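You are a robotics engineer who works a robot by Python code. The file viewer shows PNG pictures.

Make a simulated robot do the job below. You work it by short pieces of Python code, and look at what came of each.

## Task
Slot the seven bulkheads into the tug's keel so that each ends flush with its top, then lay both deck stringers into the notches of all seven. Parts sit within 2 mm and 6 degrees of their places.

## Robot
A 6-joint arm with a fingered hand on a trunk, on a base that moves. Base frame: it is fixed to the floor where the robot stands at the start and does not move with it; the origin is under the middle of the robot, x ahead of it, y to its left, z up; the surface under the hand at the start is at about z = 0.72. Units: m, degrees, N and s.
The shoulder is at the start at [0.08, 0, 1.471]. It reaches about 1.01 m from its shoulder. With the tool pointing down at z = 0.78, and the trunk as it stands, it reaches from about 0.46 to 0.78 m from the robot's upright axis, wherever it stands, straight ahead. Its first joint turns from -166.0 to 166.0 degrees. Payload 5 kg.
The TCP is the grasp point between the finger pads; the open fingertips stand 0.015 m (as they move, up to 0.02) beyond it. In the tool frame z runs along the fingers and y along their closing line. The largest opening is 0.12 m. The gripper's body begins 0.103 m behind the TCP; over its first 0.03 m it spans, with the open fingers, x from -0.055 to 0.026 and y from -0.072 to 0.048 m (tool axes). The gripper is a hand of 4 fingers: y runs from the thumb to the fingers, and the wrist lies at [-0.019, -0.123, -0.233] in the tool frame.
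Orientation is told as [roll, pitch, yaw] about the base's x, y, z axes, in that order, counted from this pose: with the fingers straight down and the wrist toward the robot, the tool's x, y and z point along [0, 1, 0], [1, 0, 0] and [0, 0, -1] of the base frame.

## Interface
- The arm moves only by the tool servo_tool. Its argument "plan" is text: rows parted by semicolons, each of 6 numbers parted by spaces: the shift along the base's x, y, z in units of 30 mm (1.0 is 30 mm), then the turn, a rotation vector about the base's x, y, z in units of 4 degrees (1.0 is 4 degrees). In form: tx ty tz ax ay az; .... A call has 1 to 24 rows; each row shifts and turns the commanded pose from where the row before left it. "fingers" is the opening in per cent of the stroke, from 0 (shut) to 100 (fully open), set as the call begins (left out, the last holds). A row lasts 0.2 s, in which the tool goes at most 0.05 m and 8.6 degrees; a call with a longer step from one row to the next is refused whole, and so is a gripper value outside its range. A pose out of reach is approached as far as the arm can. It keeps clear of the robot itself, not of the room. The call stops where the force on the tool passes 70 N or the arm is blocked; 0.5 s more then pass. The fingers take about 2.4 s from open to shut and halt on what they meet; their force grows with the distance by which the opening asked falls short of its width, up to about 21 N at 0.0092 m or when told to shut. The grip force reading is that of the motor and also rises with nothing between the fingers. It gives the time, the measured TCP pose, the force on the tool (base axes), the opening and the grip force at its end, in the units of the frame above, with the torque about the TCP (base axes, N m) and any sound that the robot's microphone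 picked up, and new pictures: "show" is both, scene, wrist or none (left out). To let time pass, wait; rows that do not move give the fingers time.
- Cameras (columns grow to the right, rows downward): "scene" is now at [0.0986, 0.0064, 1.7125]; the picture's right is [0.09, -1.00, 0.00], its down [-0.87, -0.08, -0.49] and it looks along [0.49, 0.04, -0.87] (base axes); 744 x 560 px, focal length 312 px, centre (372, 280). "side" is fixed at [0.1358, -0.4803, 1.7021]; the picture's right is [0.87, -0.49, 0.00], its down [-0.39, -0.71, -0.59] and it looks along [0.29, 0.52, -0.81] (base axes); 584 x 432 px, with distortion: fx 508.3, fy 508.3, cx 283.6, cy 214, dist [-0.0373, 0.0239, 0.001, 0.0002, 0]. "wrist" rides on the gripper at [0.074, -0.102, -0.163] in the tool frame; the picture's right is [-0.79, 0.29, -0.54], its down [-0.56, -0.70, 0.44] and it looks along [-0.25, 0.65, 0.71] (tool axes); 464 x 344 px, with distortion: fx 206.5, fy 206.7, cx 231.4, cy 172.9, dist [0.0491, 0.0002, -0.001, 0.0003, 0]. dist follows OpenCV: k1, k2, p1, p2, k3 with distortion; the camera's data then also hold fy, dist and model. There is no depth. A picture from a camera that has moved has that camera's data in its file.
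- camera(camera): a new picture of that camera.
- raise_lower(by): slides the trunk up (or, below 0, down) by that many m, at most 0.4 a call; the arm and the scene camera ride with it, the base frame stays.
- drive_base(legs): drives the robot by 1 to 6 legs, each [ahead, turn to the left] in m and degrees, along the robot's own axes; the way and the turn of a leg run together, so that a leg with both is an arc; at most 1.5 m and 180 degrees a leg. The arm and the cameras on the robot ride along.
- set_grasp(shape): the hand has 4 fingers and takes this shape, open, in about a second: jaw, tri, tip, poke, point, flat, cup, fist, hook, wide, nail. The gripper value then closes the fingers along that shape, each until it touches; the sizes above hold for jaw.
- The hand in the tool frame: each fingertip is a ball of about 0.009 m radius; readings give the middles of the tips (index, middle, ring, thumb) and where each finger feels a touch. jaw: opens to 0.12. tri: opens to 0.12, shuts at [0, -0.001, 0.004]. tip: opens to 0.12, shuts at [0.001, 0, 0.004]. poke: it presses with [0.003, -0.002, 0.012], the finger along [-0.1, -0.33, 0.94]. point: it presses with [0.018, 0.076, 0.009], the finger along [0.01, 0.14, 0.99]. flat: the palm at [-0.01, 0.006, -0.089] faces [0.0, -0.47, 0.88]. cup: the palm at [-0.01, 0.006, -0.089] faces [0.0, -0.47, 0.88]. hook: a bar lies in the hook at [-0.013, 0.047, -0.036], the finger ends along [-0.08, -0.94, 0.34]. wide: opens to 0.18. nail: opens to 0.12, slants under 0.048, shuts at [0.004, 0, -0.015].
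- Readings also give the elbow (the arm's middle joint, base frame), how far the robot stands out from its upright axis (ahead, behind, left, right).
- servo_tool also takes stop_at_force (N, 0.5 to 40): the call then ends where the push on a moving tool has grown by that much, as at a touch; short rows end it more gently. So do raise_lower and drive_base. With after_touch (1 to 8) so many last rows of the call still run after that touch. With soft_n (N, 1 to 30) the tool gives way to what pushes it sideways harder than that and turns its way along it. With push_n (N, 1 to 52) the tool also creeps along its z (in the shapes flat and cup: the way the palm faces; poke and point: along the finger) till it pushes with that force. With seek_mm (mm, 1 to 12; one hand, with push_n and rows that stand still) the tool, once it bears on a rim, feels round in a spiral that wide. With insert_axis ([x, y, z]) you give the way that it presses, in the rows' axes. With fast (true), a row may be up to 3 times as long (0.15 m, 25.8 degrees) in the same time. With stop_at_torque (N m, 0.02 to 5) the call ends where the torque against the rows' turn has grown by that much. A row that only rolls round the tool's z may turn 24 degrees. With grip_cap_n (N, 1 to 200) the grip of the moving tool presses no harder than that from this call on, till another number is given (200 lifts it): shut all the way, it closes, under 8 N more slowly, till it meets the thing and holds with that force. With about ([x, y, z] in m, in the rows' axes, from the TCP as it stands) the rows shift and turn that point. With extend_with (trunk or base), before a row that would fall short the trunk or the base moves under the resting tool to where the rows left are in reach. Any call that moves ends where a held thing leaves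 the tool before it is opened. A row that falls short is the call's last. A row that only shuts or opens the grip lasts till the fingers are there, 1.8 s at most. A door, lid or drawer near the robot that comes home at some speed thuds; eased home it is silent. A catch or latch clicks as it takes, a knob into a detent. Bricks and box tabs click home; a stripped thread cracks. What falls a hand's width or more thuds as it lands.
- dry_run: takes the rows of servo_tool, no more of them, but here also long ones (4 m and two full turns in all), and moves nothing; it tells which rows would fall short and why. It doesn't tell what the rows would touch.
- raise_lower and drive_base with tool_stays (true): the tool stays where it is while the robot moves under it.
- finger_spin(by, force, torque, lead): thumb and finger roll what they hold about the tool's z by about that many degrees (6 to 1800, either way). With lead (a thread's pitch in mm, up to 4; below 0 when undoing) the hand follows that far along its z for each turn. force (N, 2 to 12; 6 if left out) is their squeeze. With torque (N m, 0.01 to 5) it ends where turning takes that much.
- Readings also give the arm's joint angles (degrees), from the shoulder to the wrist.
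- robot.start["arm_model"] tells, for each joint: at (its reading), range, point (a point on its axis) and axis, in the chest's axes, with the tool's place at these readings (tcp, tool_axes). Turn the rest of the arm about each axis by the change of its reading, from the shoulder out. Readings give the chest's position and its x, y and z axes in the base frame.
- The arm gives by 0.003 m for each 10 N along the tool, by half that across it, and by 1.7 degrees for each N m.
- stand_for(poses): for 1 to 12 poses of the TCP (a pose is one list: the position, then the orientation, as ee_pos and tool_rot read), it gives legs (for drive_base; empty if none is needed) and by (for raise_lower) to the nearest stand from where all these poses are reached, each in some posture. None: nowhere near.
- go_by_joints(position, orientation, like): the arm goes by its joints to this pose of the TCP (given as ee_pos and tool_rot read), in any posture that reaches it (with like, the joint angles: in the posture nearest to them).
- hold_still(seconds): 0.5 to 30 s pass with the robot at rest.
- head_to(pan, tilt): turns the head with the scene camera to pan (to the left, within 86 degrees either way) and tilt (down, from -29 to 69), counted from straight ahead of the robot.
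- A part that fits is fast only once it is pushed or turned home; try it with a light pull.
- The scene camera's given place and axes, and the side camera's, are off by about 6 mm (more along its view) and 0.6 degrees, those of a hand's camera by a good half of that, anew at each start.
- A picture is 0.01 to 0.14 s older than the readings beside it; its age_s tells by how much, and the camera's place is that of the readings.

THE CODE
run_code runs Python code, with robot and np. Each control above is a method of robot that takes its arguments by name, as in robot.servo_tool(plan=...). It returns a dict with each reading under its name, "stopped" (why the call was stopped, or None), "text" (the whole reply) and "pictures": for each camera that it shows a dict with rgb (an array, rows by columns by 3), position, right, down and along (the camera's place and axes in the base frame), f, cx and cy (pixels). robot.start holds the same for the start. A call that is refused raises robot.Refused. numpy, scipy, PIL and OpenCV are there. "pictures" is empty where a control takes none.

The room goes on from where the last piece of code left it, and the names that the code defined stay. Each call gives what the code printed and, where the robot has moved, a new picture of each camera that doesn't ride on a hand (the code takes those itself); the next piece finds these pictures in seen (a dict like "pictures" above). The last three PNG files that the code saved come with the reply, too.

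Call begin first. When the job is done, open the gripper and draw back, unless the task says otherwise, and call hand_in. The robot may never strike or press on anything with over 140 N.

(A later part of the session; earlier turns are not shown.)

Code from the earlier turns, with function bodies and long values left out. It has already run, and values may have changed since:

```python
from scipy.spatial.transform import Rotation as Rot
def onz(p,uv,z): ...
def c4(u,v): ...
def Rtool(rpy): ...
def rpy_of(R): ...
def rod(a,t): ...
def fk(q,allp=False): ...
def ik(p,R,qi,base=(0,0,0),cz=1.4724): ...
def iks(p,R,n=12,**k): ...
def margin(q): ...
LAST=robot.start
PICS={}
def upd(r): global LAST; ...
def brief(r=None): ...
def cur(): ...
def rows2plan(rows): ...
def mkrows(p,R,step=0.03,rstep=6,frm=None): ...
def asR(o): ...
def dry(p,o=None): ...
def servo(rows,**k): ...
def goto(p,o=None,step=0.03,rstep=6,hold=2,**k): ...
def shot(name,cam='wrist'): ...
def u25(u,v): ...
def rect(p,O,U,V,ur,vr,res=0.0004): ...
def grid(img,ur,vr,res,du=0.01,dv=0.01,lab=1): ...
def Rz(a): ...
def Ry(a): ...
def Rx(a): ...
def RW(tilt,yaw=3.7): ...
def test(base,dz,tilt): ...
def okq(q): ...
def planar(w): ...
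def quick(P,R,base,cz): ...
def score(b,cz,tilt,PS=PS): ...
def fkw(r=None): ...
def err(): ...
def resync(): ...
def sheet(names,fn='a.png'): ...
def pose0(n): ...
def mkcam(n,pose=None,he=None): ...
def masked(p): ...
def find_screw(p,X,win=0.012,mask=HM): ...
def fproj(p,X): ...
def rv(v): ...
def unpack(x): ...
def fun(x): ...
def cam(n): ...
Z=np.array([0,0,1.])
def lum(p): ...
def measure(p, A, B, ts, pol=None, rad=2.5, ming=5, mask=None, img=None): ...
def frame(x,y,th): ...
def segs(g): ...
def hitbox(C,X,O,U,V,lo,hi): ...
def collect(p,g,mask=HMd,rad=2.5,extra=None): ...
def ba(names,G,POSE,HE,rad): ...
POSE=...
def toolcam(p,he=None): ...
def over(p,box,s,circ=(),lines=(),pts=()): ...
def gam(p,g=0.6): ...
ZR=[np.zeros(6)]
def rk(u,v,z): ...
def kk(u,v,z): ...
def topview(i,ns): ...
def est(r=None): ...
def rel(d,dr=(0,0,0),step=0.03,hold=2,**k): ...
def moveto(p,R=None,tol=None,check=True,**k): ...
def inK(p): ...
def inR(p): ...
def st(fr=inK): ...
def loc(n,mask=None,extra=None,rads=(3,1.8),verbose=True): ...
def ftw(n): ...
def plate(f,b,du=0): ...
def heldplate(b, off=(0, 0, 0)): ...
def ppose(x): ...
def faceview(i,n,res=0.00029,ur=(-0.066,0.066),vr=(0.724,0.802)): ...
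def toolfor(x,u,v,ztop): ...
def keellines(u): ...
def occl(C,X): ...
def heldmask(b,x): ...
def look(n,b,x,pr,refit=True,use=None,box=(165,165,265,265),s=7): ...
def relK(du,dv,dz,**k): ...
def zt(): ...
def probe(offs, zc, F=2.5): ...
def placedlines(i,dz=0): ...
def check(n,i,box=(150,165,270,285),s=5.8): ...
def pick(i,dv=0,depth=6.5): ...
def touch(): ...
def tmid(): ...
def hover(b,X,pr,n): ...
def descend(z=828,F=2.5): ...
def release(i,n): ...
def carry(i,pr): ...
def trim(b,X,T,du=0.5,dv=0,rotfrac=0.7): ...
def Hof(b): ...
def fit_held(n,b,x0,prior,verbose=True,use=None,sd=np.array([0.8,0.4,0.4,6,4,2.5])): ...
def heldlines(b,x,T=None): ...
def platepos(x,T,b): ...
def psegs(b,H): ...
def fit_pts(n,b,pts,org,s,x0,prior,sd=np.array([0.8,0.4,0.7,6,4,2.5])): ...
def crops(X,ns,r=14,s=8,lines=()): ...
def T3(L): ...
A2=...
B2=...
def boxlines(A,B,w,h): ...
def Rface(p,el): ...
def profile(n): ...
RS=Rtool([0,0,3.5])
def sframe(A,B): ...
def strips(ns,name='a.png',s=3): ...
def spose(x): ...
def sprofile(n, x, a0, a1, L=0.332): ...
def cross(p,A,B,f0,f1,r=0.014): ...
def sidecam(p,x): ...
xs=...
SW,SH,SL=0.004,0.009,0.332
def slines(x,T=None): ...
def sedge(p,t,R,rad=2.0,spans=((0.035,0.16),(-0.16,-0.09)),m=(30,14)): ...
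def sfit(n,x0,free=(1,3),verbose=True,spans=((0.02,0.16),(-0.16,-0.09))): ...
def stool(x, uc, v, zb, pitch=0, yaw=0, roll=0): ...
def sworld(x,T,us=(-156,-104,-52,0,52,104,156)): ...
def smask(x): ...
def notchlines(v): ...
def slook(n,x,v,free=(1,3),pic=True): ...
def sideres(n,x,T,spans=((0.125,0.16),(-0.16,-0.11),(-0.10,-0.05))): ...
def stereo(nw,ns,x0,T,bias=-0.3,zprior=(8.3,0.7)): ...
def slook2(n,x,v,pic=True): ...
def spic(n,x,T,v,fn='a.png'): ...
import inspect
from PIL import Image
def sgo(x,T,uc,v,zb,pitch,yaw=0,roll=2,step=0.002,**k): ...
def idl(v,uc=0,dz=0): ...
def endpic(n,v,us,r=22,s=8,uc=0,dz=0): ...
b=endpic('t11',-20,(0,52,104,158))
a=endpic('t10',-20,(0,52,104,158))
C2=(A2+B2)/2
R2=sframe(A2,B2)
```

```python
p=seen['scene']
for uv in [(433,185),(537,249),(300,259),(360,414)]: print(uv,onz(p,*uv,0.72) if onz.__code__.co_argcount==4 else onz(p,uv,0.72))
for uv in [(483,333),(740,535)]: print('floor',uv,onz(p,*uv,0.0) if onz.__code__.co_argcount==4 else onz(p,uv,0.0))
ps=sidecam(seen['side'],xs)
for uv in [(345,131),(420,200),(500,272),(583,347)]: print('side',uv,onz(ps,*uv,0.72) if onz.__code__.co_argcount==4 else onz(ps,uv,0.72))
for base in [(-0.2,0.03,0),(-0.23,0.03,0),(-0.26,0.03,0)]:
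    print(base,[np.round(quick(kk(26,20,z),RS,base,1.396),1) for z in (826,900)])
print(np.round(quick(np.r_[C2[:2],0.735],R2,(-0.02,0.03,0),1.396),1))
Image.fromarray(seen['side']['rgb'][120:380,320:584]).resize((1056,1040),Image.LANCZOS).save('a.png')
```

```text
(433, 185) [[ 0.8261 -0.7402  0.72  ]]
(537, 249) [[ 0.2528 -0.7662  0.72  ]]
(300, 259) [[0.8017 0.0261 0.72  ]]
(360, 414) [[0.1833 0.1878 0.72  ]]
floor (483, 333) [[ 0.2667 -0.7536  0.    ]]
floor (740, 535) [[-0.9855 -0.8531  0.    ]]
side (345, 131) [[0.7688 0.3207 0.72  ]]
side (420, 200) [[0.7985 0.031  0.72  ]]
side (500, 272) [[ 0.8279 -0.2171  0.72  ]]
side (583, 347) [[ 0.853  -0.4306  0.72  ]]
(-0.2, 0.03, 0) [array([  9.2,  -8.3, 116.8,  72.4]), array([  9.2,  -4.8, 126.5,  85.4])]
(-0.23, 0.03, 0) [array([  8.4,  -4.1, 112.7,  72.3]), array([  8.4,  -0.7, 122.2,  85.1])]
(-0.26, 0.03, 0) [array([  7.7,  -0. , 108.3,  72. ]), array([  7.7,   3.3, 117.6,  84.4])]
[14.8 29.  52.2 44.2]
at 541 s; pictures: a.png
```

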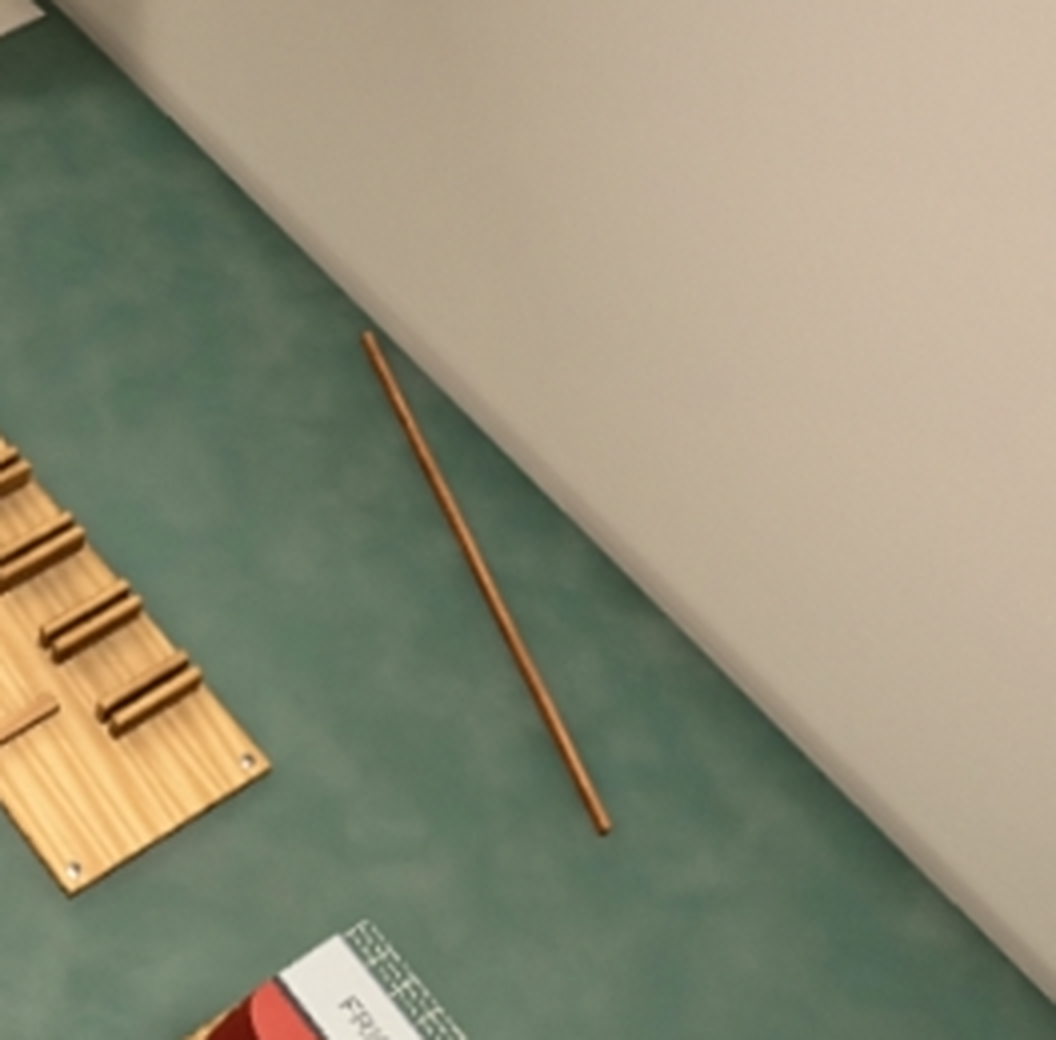

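```python
upd(robot.raise_lower(by=0.08))
r=upd(robot.drive_base(legs=[[0,-90],[0.354,0],[0,105.8]])); print(r['text'])
```

```text
clock: 555.0
ee_pos: [0.2784, -0.2579, 1.0792]
tool_rot: [0.0, -0.2, 17.5]
force: [-0.1, 0.3, 0.8]
moment: [0.0, 0.07, -0.02]
grip_width: 0.0114
gripper_force: 0.1
shape: tri
fingertips: [[0.0105, 0.0133, 0.0042], [-0.0105, 0.0137, 0.0037], [-0.0331, -0.0086, -0.0642], [0.0007, -0.0151, 0.0033]]
joint angles: [45.6, 20.8, 0.0, 112.2, 35.8, -110.9, -45.1]
elbow: [-0.0212, -0.1126, 1.1066]
trunk travel left (down, up): [-0.755, 0.085]
robot x, y, heading: [-0.2185, 0.0233, -1.7]
stands out: [0.576, 0.296, 0.338, 0.385]
chest position: [-0.2219, 0.0254, 1.476]
chest axes: [[0.9995, -0.0317, -0.0001], [0.0317, 0.9995, 0.0], [0.0001, 0.0, 1.0]]
head pan, tilt: [-22.0, 52.0]
at 555 s; pictures: scene, side
```

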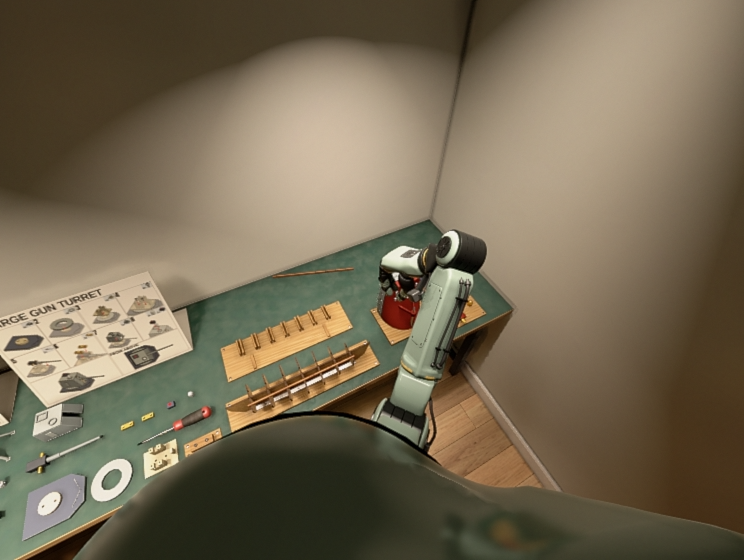

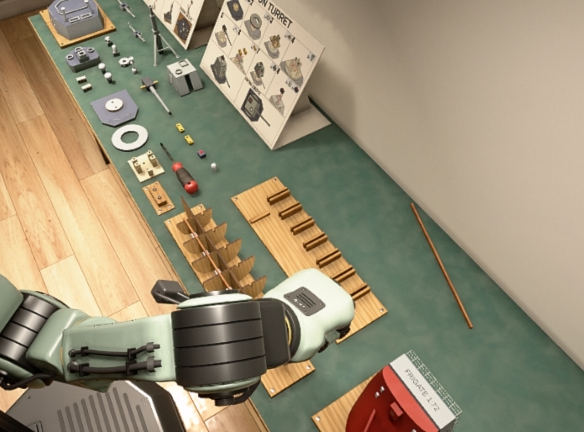

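```python
resync()
moveto([0.37,-0.05,1.03],sframe(A2,B2),step=0.03,hold=1)
r=upd(robot.drive_base(legs=[[0.2,0]])); print(r['robot x, y, heading'],r['stopped'])
upd(robot.raise_lower(by=-0.08)); resync()
R2=sframe(np.r_[A2[:2],0],np.r_[B2[:2],0])
G2=C2-R2[:,0]*0.026
moveto(G2+[-0.06,0.02,0.12],R2,step=0.03,hold=3); st(); print(LAST['joint angles'],LAST['elbow'])
shot('u0'); shot('u0s','side')
Image.fromarray(over(gam(cam('u0'),0.8),(0,0,464,344),3,lines=boxlines(A2,B2,SW,SH))).save('a.png')
```

```text
[-0.0232, 0.0195, -1.5] None
uvz [187.  358.  849.3] rot [ 0.07  0.1  71.02] F [0.18, -0.42, -0.27] M [-0.02, -0.02, -0.03] w 0.0114 gf 0.1 stop None
[14.2, 17.7, 0.0, 89.5, 0.2, -70.3, -0.4] [0.2114, -0.0274, 1.0207]
at 563 s; pictures: scene, side, a.png
```

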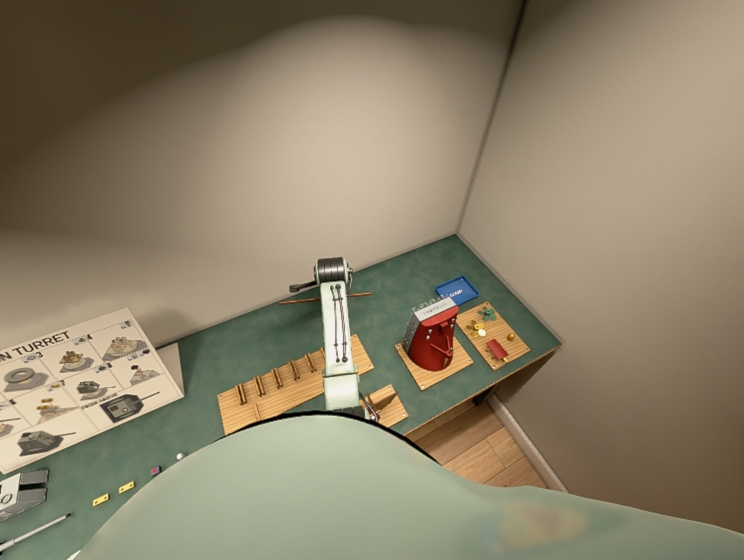

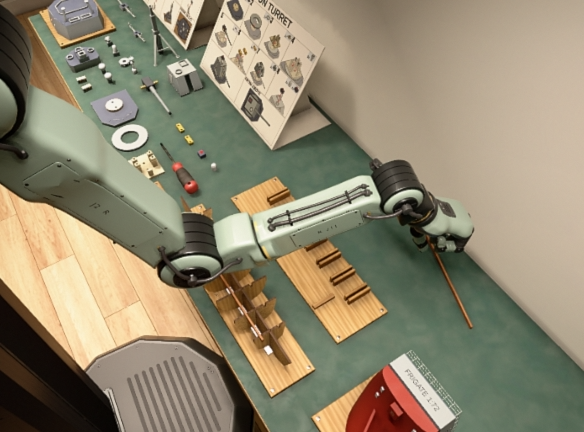

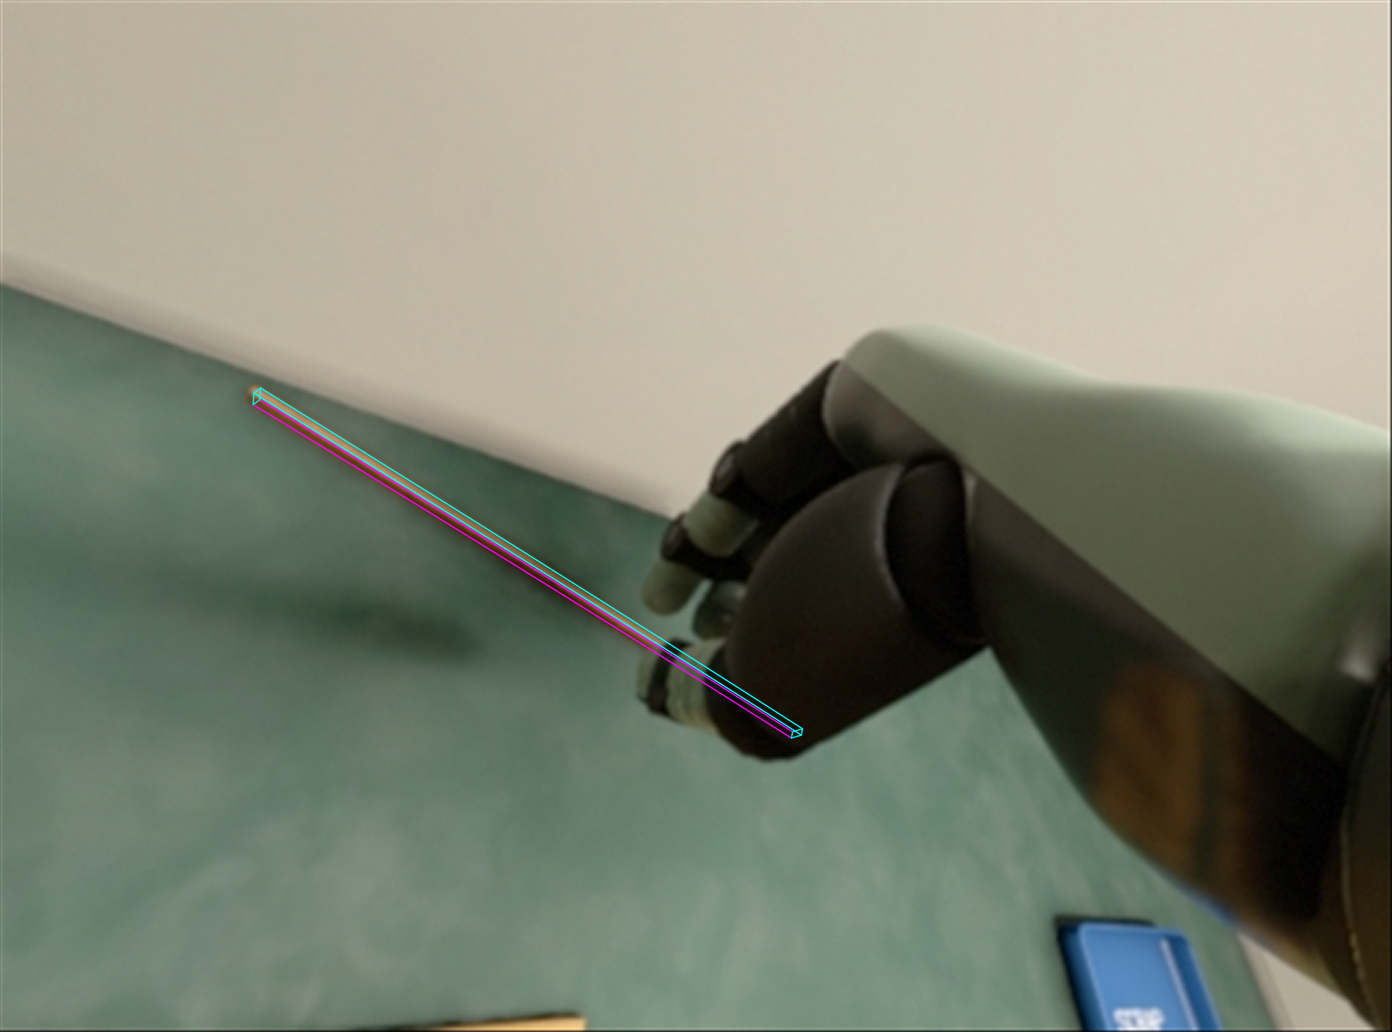

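```python
def inS(p): 
    d=np.array(p)-C2; return np.array([d@R2[:,0],d@R2[:,1],p[2]])*1000
def ss(a,b,z): q=C2+(R2[:,0]*a+R2[:,1]*b)/1000; q[2]=z/1000; return q
def relS(a,b,z,**k): return rel((R2[:,0]*a+R2[:,1]*b+Z*z)/1000,**k)
def sS():
    p,R=est(); print('S',inS(p).round(1),'rot',np.degrees(Rot.from_matrix(R2.T@R).as_rotvec()).round(2),'F',LAST.get('mean force',LAST['force']),'w',LAST['grip_width'],'gf',LAST['gripper_force'],(LAST['stopped'] or '')[:30]); print('   tips',(np.array(LAST['fingertips'])*1000)[[0,1,3]].round(1).tolist(),[l for l in LAST['text'].split('\n') if l.startswith(('touch','sound'))])
moveto(ss(-26,-50,760),R2,step=0.02,hold=2,fingers=3); sS(); shot('u1')
moveto(ss(-26,-50,740),R2,step=0.005,hold=3); sS()
for i in range(14):
    relS(0,0,-0.6,hold=3); sS()
    if LAST['mean force'][2]>2.5: break
shot('u2')
```

```text
S [-26.3 -49.9 759.7] rot [-0.1  -0.06  0.27] F [0.46, -0.45, -0.35] w 0.0039 gf 0.1 
   tips [[11.1, 10.7, 4.5], [-11.2, 10.9, 5.9], [-0.5, -11.9, 2.5]] []
S [-27.1 -50.6 739.4] rot [-0.11 -0.05 -0.14] F [0.24, -0.22, -0.38] w 0.0039 gf 0.0 
   tips [[11.1, 10.7, 4.5], [-11.2, 10.9, 5.9], [-0.5, -11.9, 2.5]] []
S [-26.9 -50.4 738.9] rot [-0.21 -0.05 -0.14] F [0.22, 0.31, 0.17] w 0.0039 gf 0.0 
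   tips [[11.1, 10.7, 4.5], [-11.2, 10.9, 5.9], [-0.5, -11.9, 2.5]] []
S [-27.1 -50.6 737.8] rot [-0.21 -0.05 -0.14] F [-0.36, -0.09, 0.04] w 0.0039 gf 0.2 
   tips [[11.1, 10.7, 4.5], [-11.2, 10.9, 5.9], [-0.5, -11.9, 2.5]] []
S [-27.1 -50.7 737.7] rot [-0.2  -0.05 -0.14] F [-0.21, -0.34, -0.21] w 0.0039 gf 0.0 
   tips [[11.1, 10.7, 4.5], [-11.2, 10.9, 5.9], [-0.5, -11.9, 2.5]] []
S [-26.5 -50.6 737. ] rot [-0.21 -0.05 -0.14] F [-0.14, -0.42, -0.21] w 0.0039 gf 0.0 
   tips [[11.1, 10.7, 4.5], [-11.2, 10.9, 5.9], [-0.5, -11.9, 2.5]] []
S [-26.5 -50.7 736.9] rot [-0.2  -0.05 -0.14] F [0.1, -0.15, 0.24] w 0.0039 gf 0.0 
   tips [[11.1, 10.7, 4.5], [-11.2, 10.9, 5.9], [-0.5, -11.9, 2.5]] []
S [-26.5 -50.7 736.9] rot [-0.2  -0.05 -0.14] F [-0.21, -0.1, -0.02] w 0.0039 gf 0.0 
   tips [[11.1, 10.7, 4.5], [-11.2, 10.9, 5.9], [-0.5, -11.9, 2.5]] []
S [-27.3 -50.6 735.4] rot [-0.2  -0.05 -0.13] F [-0.26, -0.27, -0.03] w 0.0039 gf 0.1 
   tips [[11.1, 10.7, 4.5], [-11.2, 10.9, 5.9], [-0.5, -11.9, 2.5]] []
S [-27.3 -50.7 735.4] rot [-0.2  -0.05 -0.13] F [-0.03, -0.29, -0.18] w 0.0039 gf 0.0 
   tips [[11.1, 10.7, 4.5], [-11.2, 10.9, 5.9], [-0.5, -11.9, 2.5]] []
S [-27.3 -50.7 735.4] rot [-0.2  -0.05 -0.13] F [-0.15, 0.08, 0.16] w 0.0039 gf 0.0 
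   tips [[11.1, 10.7, 4.5], [-11.2, 10.9, 5.9], [-0.5, -11.9, 2.5]] []
S [-27.3 -50.6 735.1] rot [-0.12 -0.1  -0.21] F [-0.19, 0.21, 1.77] w 0.0039 gf 0.1 
   tips [[11.1, 10.7, 4.5], [-11.2, 10.9, 5.9], [-0.5, -11.9, 2.5]] ['touch: [-, -, -, [0.0047, -0.0157, 0.015]]']
S [-27.3 -50.7 735.1] rot [-0.12 -0.1  -0.21] F [0.19, -0.1, 2.13] w 0.0039 gf 0.1 
   tips [[11.1, 10.7, 4.5], [-11.2, 10.9, 5.9], [-0.5, -11.9, 2.5]] ['touch: [-, -, -, [0.0039, -0.015, 0.015]]']
S [-26.8 -50.2 736. ] rot [-0.24 -0.04 -0.23] F [-1.07, -0.39, 4.88] w 0.0018 gf 0.1 
   tips [[11.1, 10.7, 4.5], [-11.2, 10.9, 5.9], [-0.6, -12.2, 4.0]] ['touch: [-, -, -, [0.0038, -0.016, 0.0165]]']
at 577 s; pictures: scene, side
```

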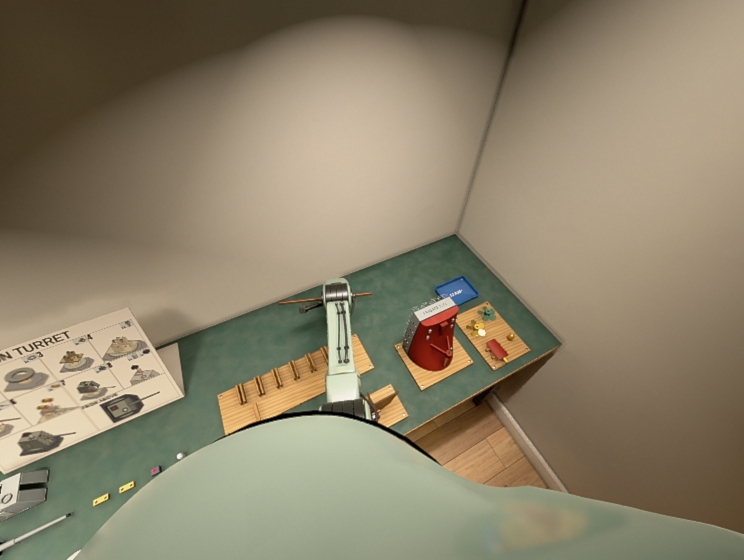

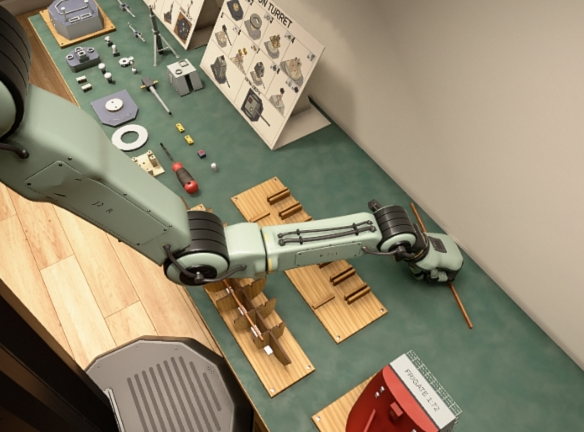

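```python
R2g=R2@Rz(1.5)
relS(0,0,18,step=0.006,hold=1)
servo(ZR*2,fingers=16)
moveto(ss(-26,0,753),R2g,step=0.012,hold=3); sS(); shot('u3'); shot('u3s','side')
def matx(n,x0=None):
    p,R=pose0(n); c=np.r_[C2[:2],0.720+SH/2]; t=R.T@(c-p)*1000; e=Rot.from_matrix(R.T@R2).as_euler('ZYX',degrees=True)
    M=R.T@R2; t0=t-M[:,0]*t[0]/M[0,0]
    return np.array([t[0],t0[1],t0[2],e[0],e[1],e[2]])
x0=matx('u3'); print(x0.round(2)); x=sfit('u3',x0,spans=((0.0,0.16),(-0.16,-0.11)))
p=gam(toolcam(PICS['u3']),0.7)
Image.fromarray(np.vstack([over(p,(20,80,360,290),4),over(p,(20,80,360,290),4,lines=slines(x))])).save('a.png')
```

```text
S [-26.1   0.5 752.7] rot [ 0.18 -0.02  1.68] F [0.32, 0.21, -0.16] w 0.0163 gf 0.1 
   tips [[11.3, 18.9, 5.0], [-10.7, 18.0, 5.3], [-0.3, -19.0, 4.0]] []
[26.11 -0.39 28.25 -1.68  0.01 -0.18]
sfit u3 [26.11 -1.57 28.25 -1.59  0.01 -0.18] n 30 14 mad 0.10
at 581 s; pictures: scene, side, a.png
```

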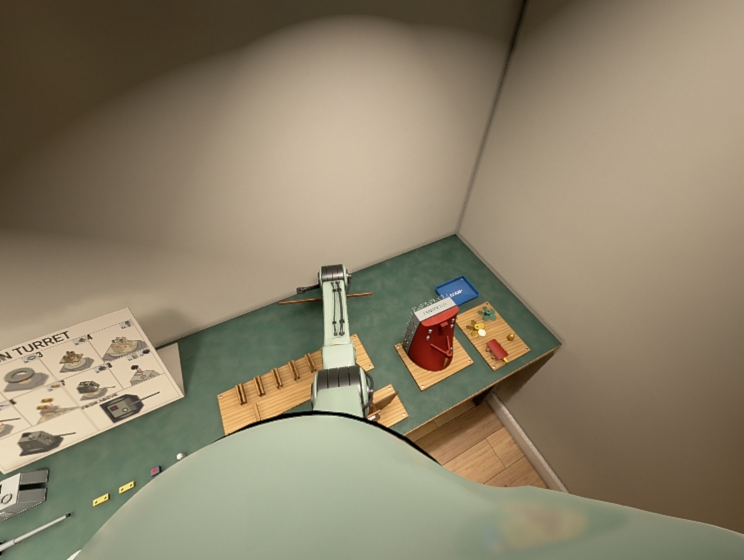

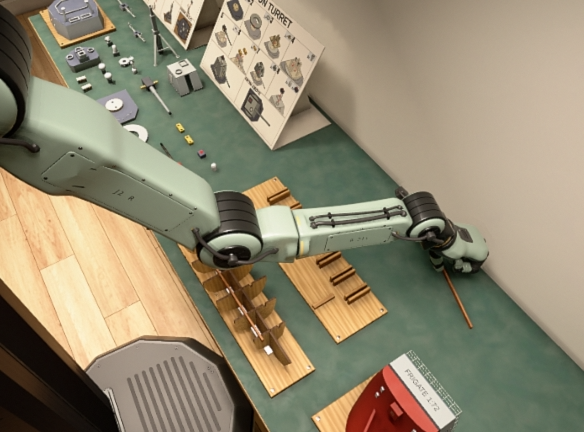

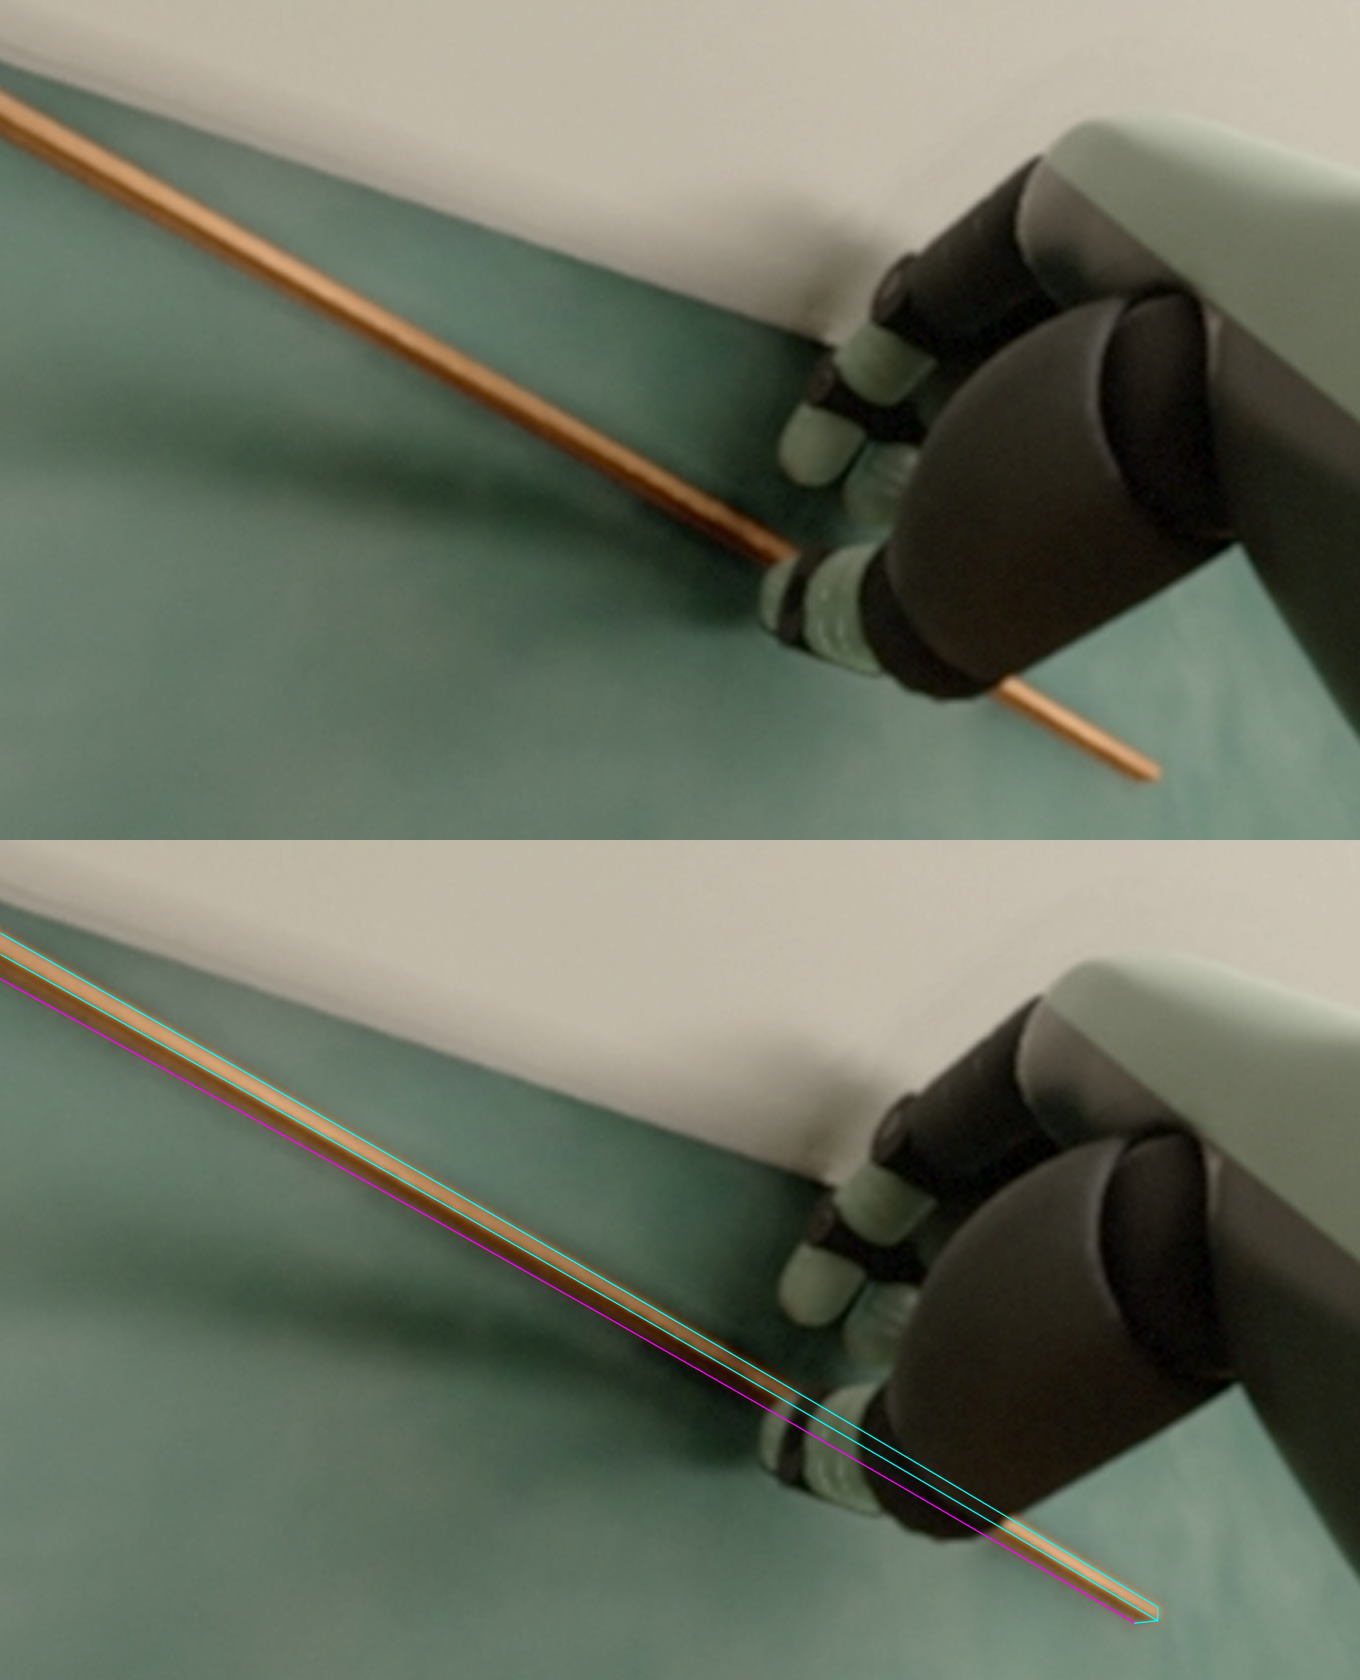

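```python
relS(0,-1.7,-14.5,step=0.003,hold=3); sS(); shot('u4')
x0=matx('u4'); print(x0.round(2)); x=sfit('u4',x0,spans=((0.0,0.16),(-0.16,-0.11)))
p=gam(toolcam(PICS['u4']),0.6)
Image.fromarray(np.vstack([over(p,(0,70,360,280),3.8,lines=slines(x)),np.hstack([over(p,(180,170,270,250),7.6),over(p,(0,70,90,150),7.6,lines=slines(x))])])).save('a.png')
```

```text
S [-25.   -1.1 737.8] rot [0.19 0.05 1.59] F [-0.01, -0.14, 0.08] w 0.0163 gf 0.0 
   tips [[11.3, 18.9, 5.0], [-10.7, 18.0, 5.3], [-0.3, -19.0, 4.0]] []
[24.99  1.11 13.31 -1.59 -0.06 -0.19]
sfit u4 [24.99 -0.71 13.31 -1.54 -0.06 -0.19] n 30 14 mad 0.11
at 583 s; pictures: scene, side, a.png
```

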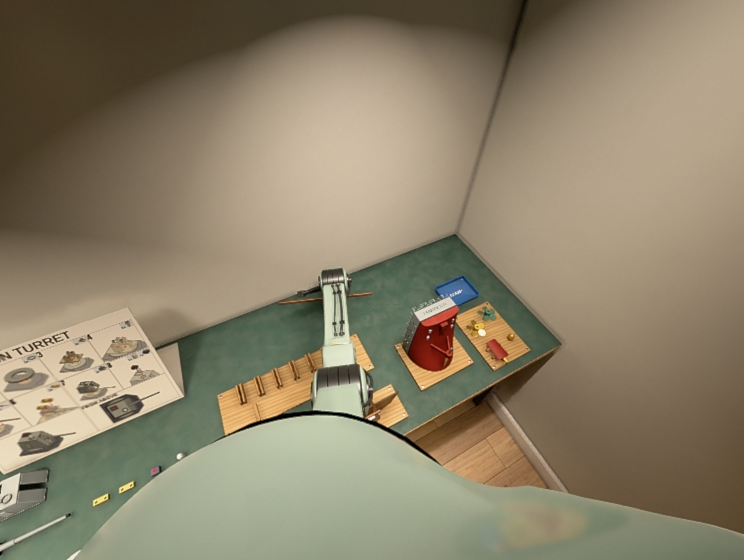

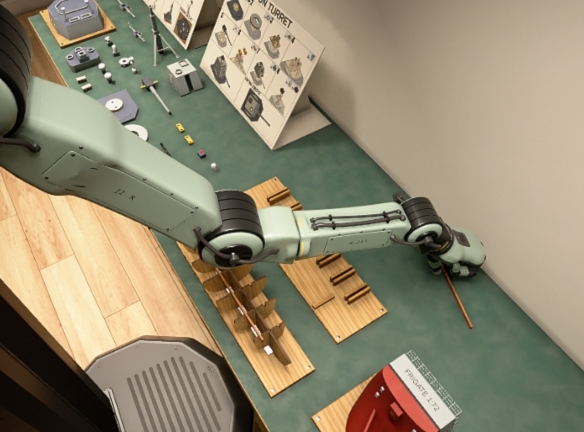

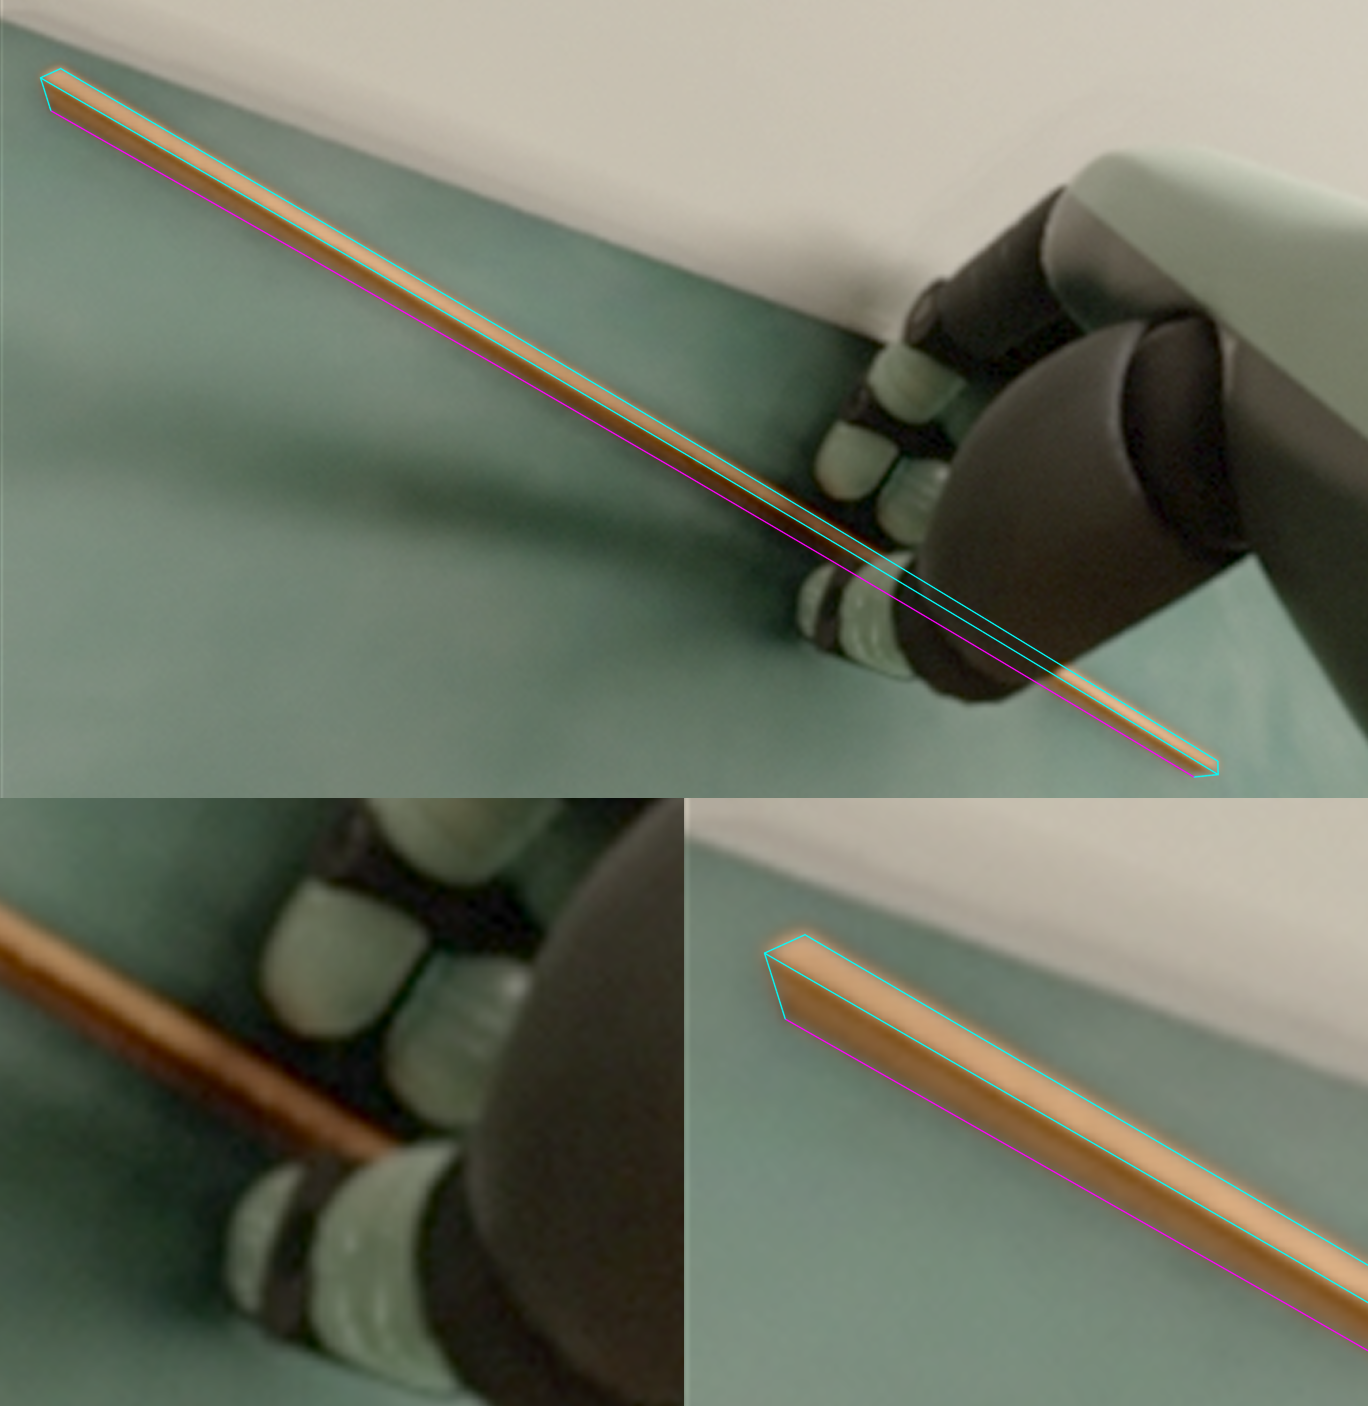

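```python
servo(ZR*4,fingers=9,grip_cap_n=4); sS()
relS(0,-0.9,-1.2,step=0.0005,hold=3); sS()
for i in range(8):
    if touch() is not None or LAST['mean force'][2]>1: break
    relS(0,0,-0.4,hold=3); sS()
shot('u5'); x0=matx('u5'); print(x0.round(2)); x=sfit('u5',x0,spans=((0.0,0.16),(-0.16,-0.11)))
```

```text
S [-25.   -1.2 737.8] rot [0.19 0.05 1.59] F [-0.28, -0.02, -0.08] w 0.0123 gf 0.0 
   tips [[11.3, 15.5, 5.0], [-11.5, 14.0, 4.2], [-0.1, -15.0, 2.9]] []
S [-25.9  -1.4 736.8] rot [0.19 0.05 1.69] F [0.01, 0.18, -0.33] w 0.0123 gf 0.1 
   tips [[11.3, 15.5, 5.0], [-11.5, 14.0, 4.2], [-0.1, -15.0, 2.9]] []
S [-25.9  -1.7 736.3] rot [ 0.29 -0.01  1.61] F [0.09, 0.0, 0.09] w 0.0123 gf 0.0 
   tips [[11.3, 15.5, 5.0], [-11.5, 14.0, 4.2], [-0.1, -15.0, 2.9]] []
S [-25.9  -1.7 736.3] rot [ 0.29 -0.01  1.61] F [-0.08, 0.2, -0.09] w 0.0123 gf 0.1 
   tips [[11.3, 15.5, 5.0], [-11.5, 14.0, 4.2], [-0.1, -15.0, 2.9]] []
S [-25.5  -1.6 734.9] rot [ 0.28 -0.01  1.61] F [0.14, 0.18, 0.14] w 0.0123 gf 0.1 
   tips [[11.3, 15.5, 5.0], [-11.5, 14.0, 4.2], [-0.1, -15.0, 2.9]] []
S [-25.5  -1.6 734.9] rot [ 0.28 -0.01  1.61] F [-0.09, 0.33, 0.64] w 0.0123 gf 0.1 
   tips [[11.3, 15.5, 5.0], [-11.5, 14.0, 4.2], [-0.1, -15.0, 2.9]] ['touch: [-, -, -, [0.0035, -0.0188, 0.015]]']
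[25.51  1.7  10.43 -1.61  0.01 -0.28]
sfit u5 [25.51 -0.24 10.43 -1.58  0.01 -0.28] n 30 14 mad 0.09
at 589 s; pictures: scene, side
```

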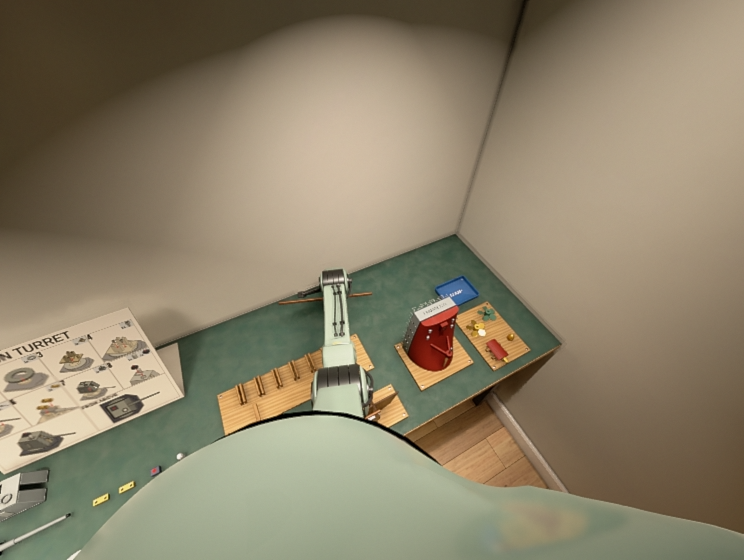

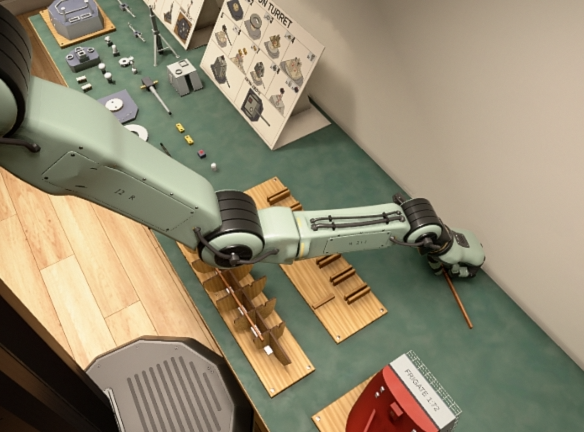

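```python
servo(ZR*8,fingers=0,grip_cap_n=4); sS()
servo(ZR*4); sS()
shot('u6'); x0=matx('u6'); x=sfit('u6',x0,spans=((0.0,0.16),(-0.16,-0.11)))
p=gam(toolcam(PICS['u6']),0.6)
Image.fromarray(np.vstack([over(p,(0,70,360,280),3.8),np.hstack([over(p,(180,170,270,250),7.6),over(p,(0,70,90,150),7.6,lines=slines(x))])])).save('a.png')
```

```text
S [-25.6  -1.3 735.6] rot [ 0.18 -0.01  1.61] F [-0.02, -0.02, 0.85] w 0.0 gf 3.7 
   tips [[11.8, 6.8, 4.7], [-11.2, 8.7, 5.0], [0.1, -10.8, 3.2]] ['touch: [[0.0124, -0.0007, 0.0067], [-0.0113, 0.0002, 0.0057], -, [0.0015, -0.0039, 0.0071]]']
S [-25.5  -1.3 735.6] rot [ 0.18 -0.01  1.61] F [-0.02, -0.38, 1.45] w 0.0 gf 3.8 
   tips [[11.8, 6.8, 4.7], [-11.2, 8.7, 5.0], [0.1, -10.8, 3.2]] ['touch: [[0.0115, -0.0002, 0.0066], [-0.0112, 0.0007, 0.0055], -, [0.0007, -0.0045, 0.0067]]']
Traceback (most recent call last):
  File "code111", line 3, in <module>
    shot('u6'); x0=matx('u6'); x=sfit('u6',x0,spans=((0.0,0.16),(-0.16,-0.11)))
                                 ~~~~^^^^^^^^^^^^^^^^^^^^^^^^^^^^^^^^^^^^^^^^^^
  File "code86", line 32, in sfit
    s=least_squares(f,x[free],loss='soft_l1'); x[free]=s.x
  File "code86", line 31, in f
    y=x.copy(); y[free]=z; t,R=spose(y); return ((fproj(p,t+P@R.T)-UV)*NN).sum(1)/0.2
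                                                            ~^~~~
ValueError: matmul: Input operand 1 has a mismatch in its core dimension 0, with gufunc signature (n?,k),(k,m?)->(n?,m?) (size 3 is different from 0)
at 592 s; pictures: scene, side
```

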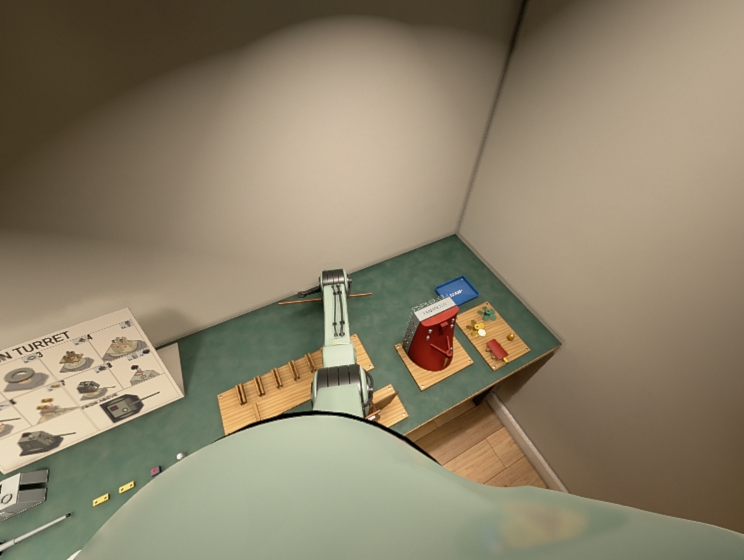

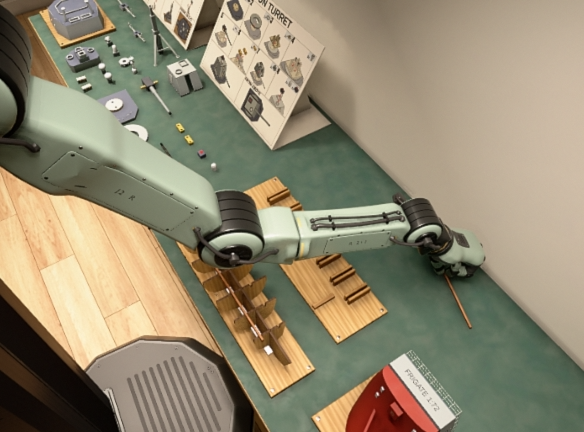

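```python
p=gam(toolcam(PICS['u6']),0.6); p5=gam(toolcam(PICS['u5']),0.6)
Image.fromarray(np.vstack([over(p,(0,70,360,280),3.8,lines=slines(x)[:2]),np.hstack([over(p,(180,170,270,250),7.6),over(p,(0,70,90,150),7.6)]),np.hstack([over(p5,(180,170,270,250),7.6),over(p5,(0,70,90,150),7.6)])])).save('a.png')
```

```text
at 592 s; pictures: none, as the robot has not moved
```

```python
import os
im=np.vstack([over(p,(0,70,360,280),3.8,lines=slines(x)[:2]),np.hstack([over(p,(180,170,270,250),7.6),over(p,(0,70,90,150),7.6)]),np.hstack([over(p5,(180,170,270,250),7.6),over(p5,(0,70,90,150),7.6)])])
Image.fromarray(im[:1400]).save('d.png'); Image.fromarray(im[1400:]).save('e.png'); print(os.getcwd(), im.shape)
```

```text
/workdir/runs/start0 (2014, 1368, 3)
at 592 s; pictures: d.png, e.png
```

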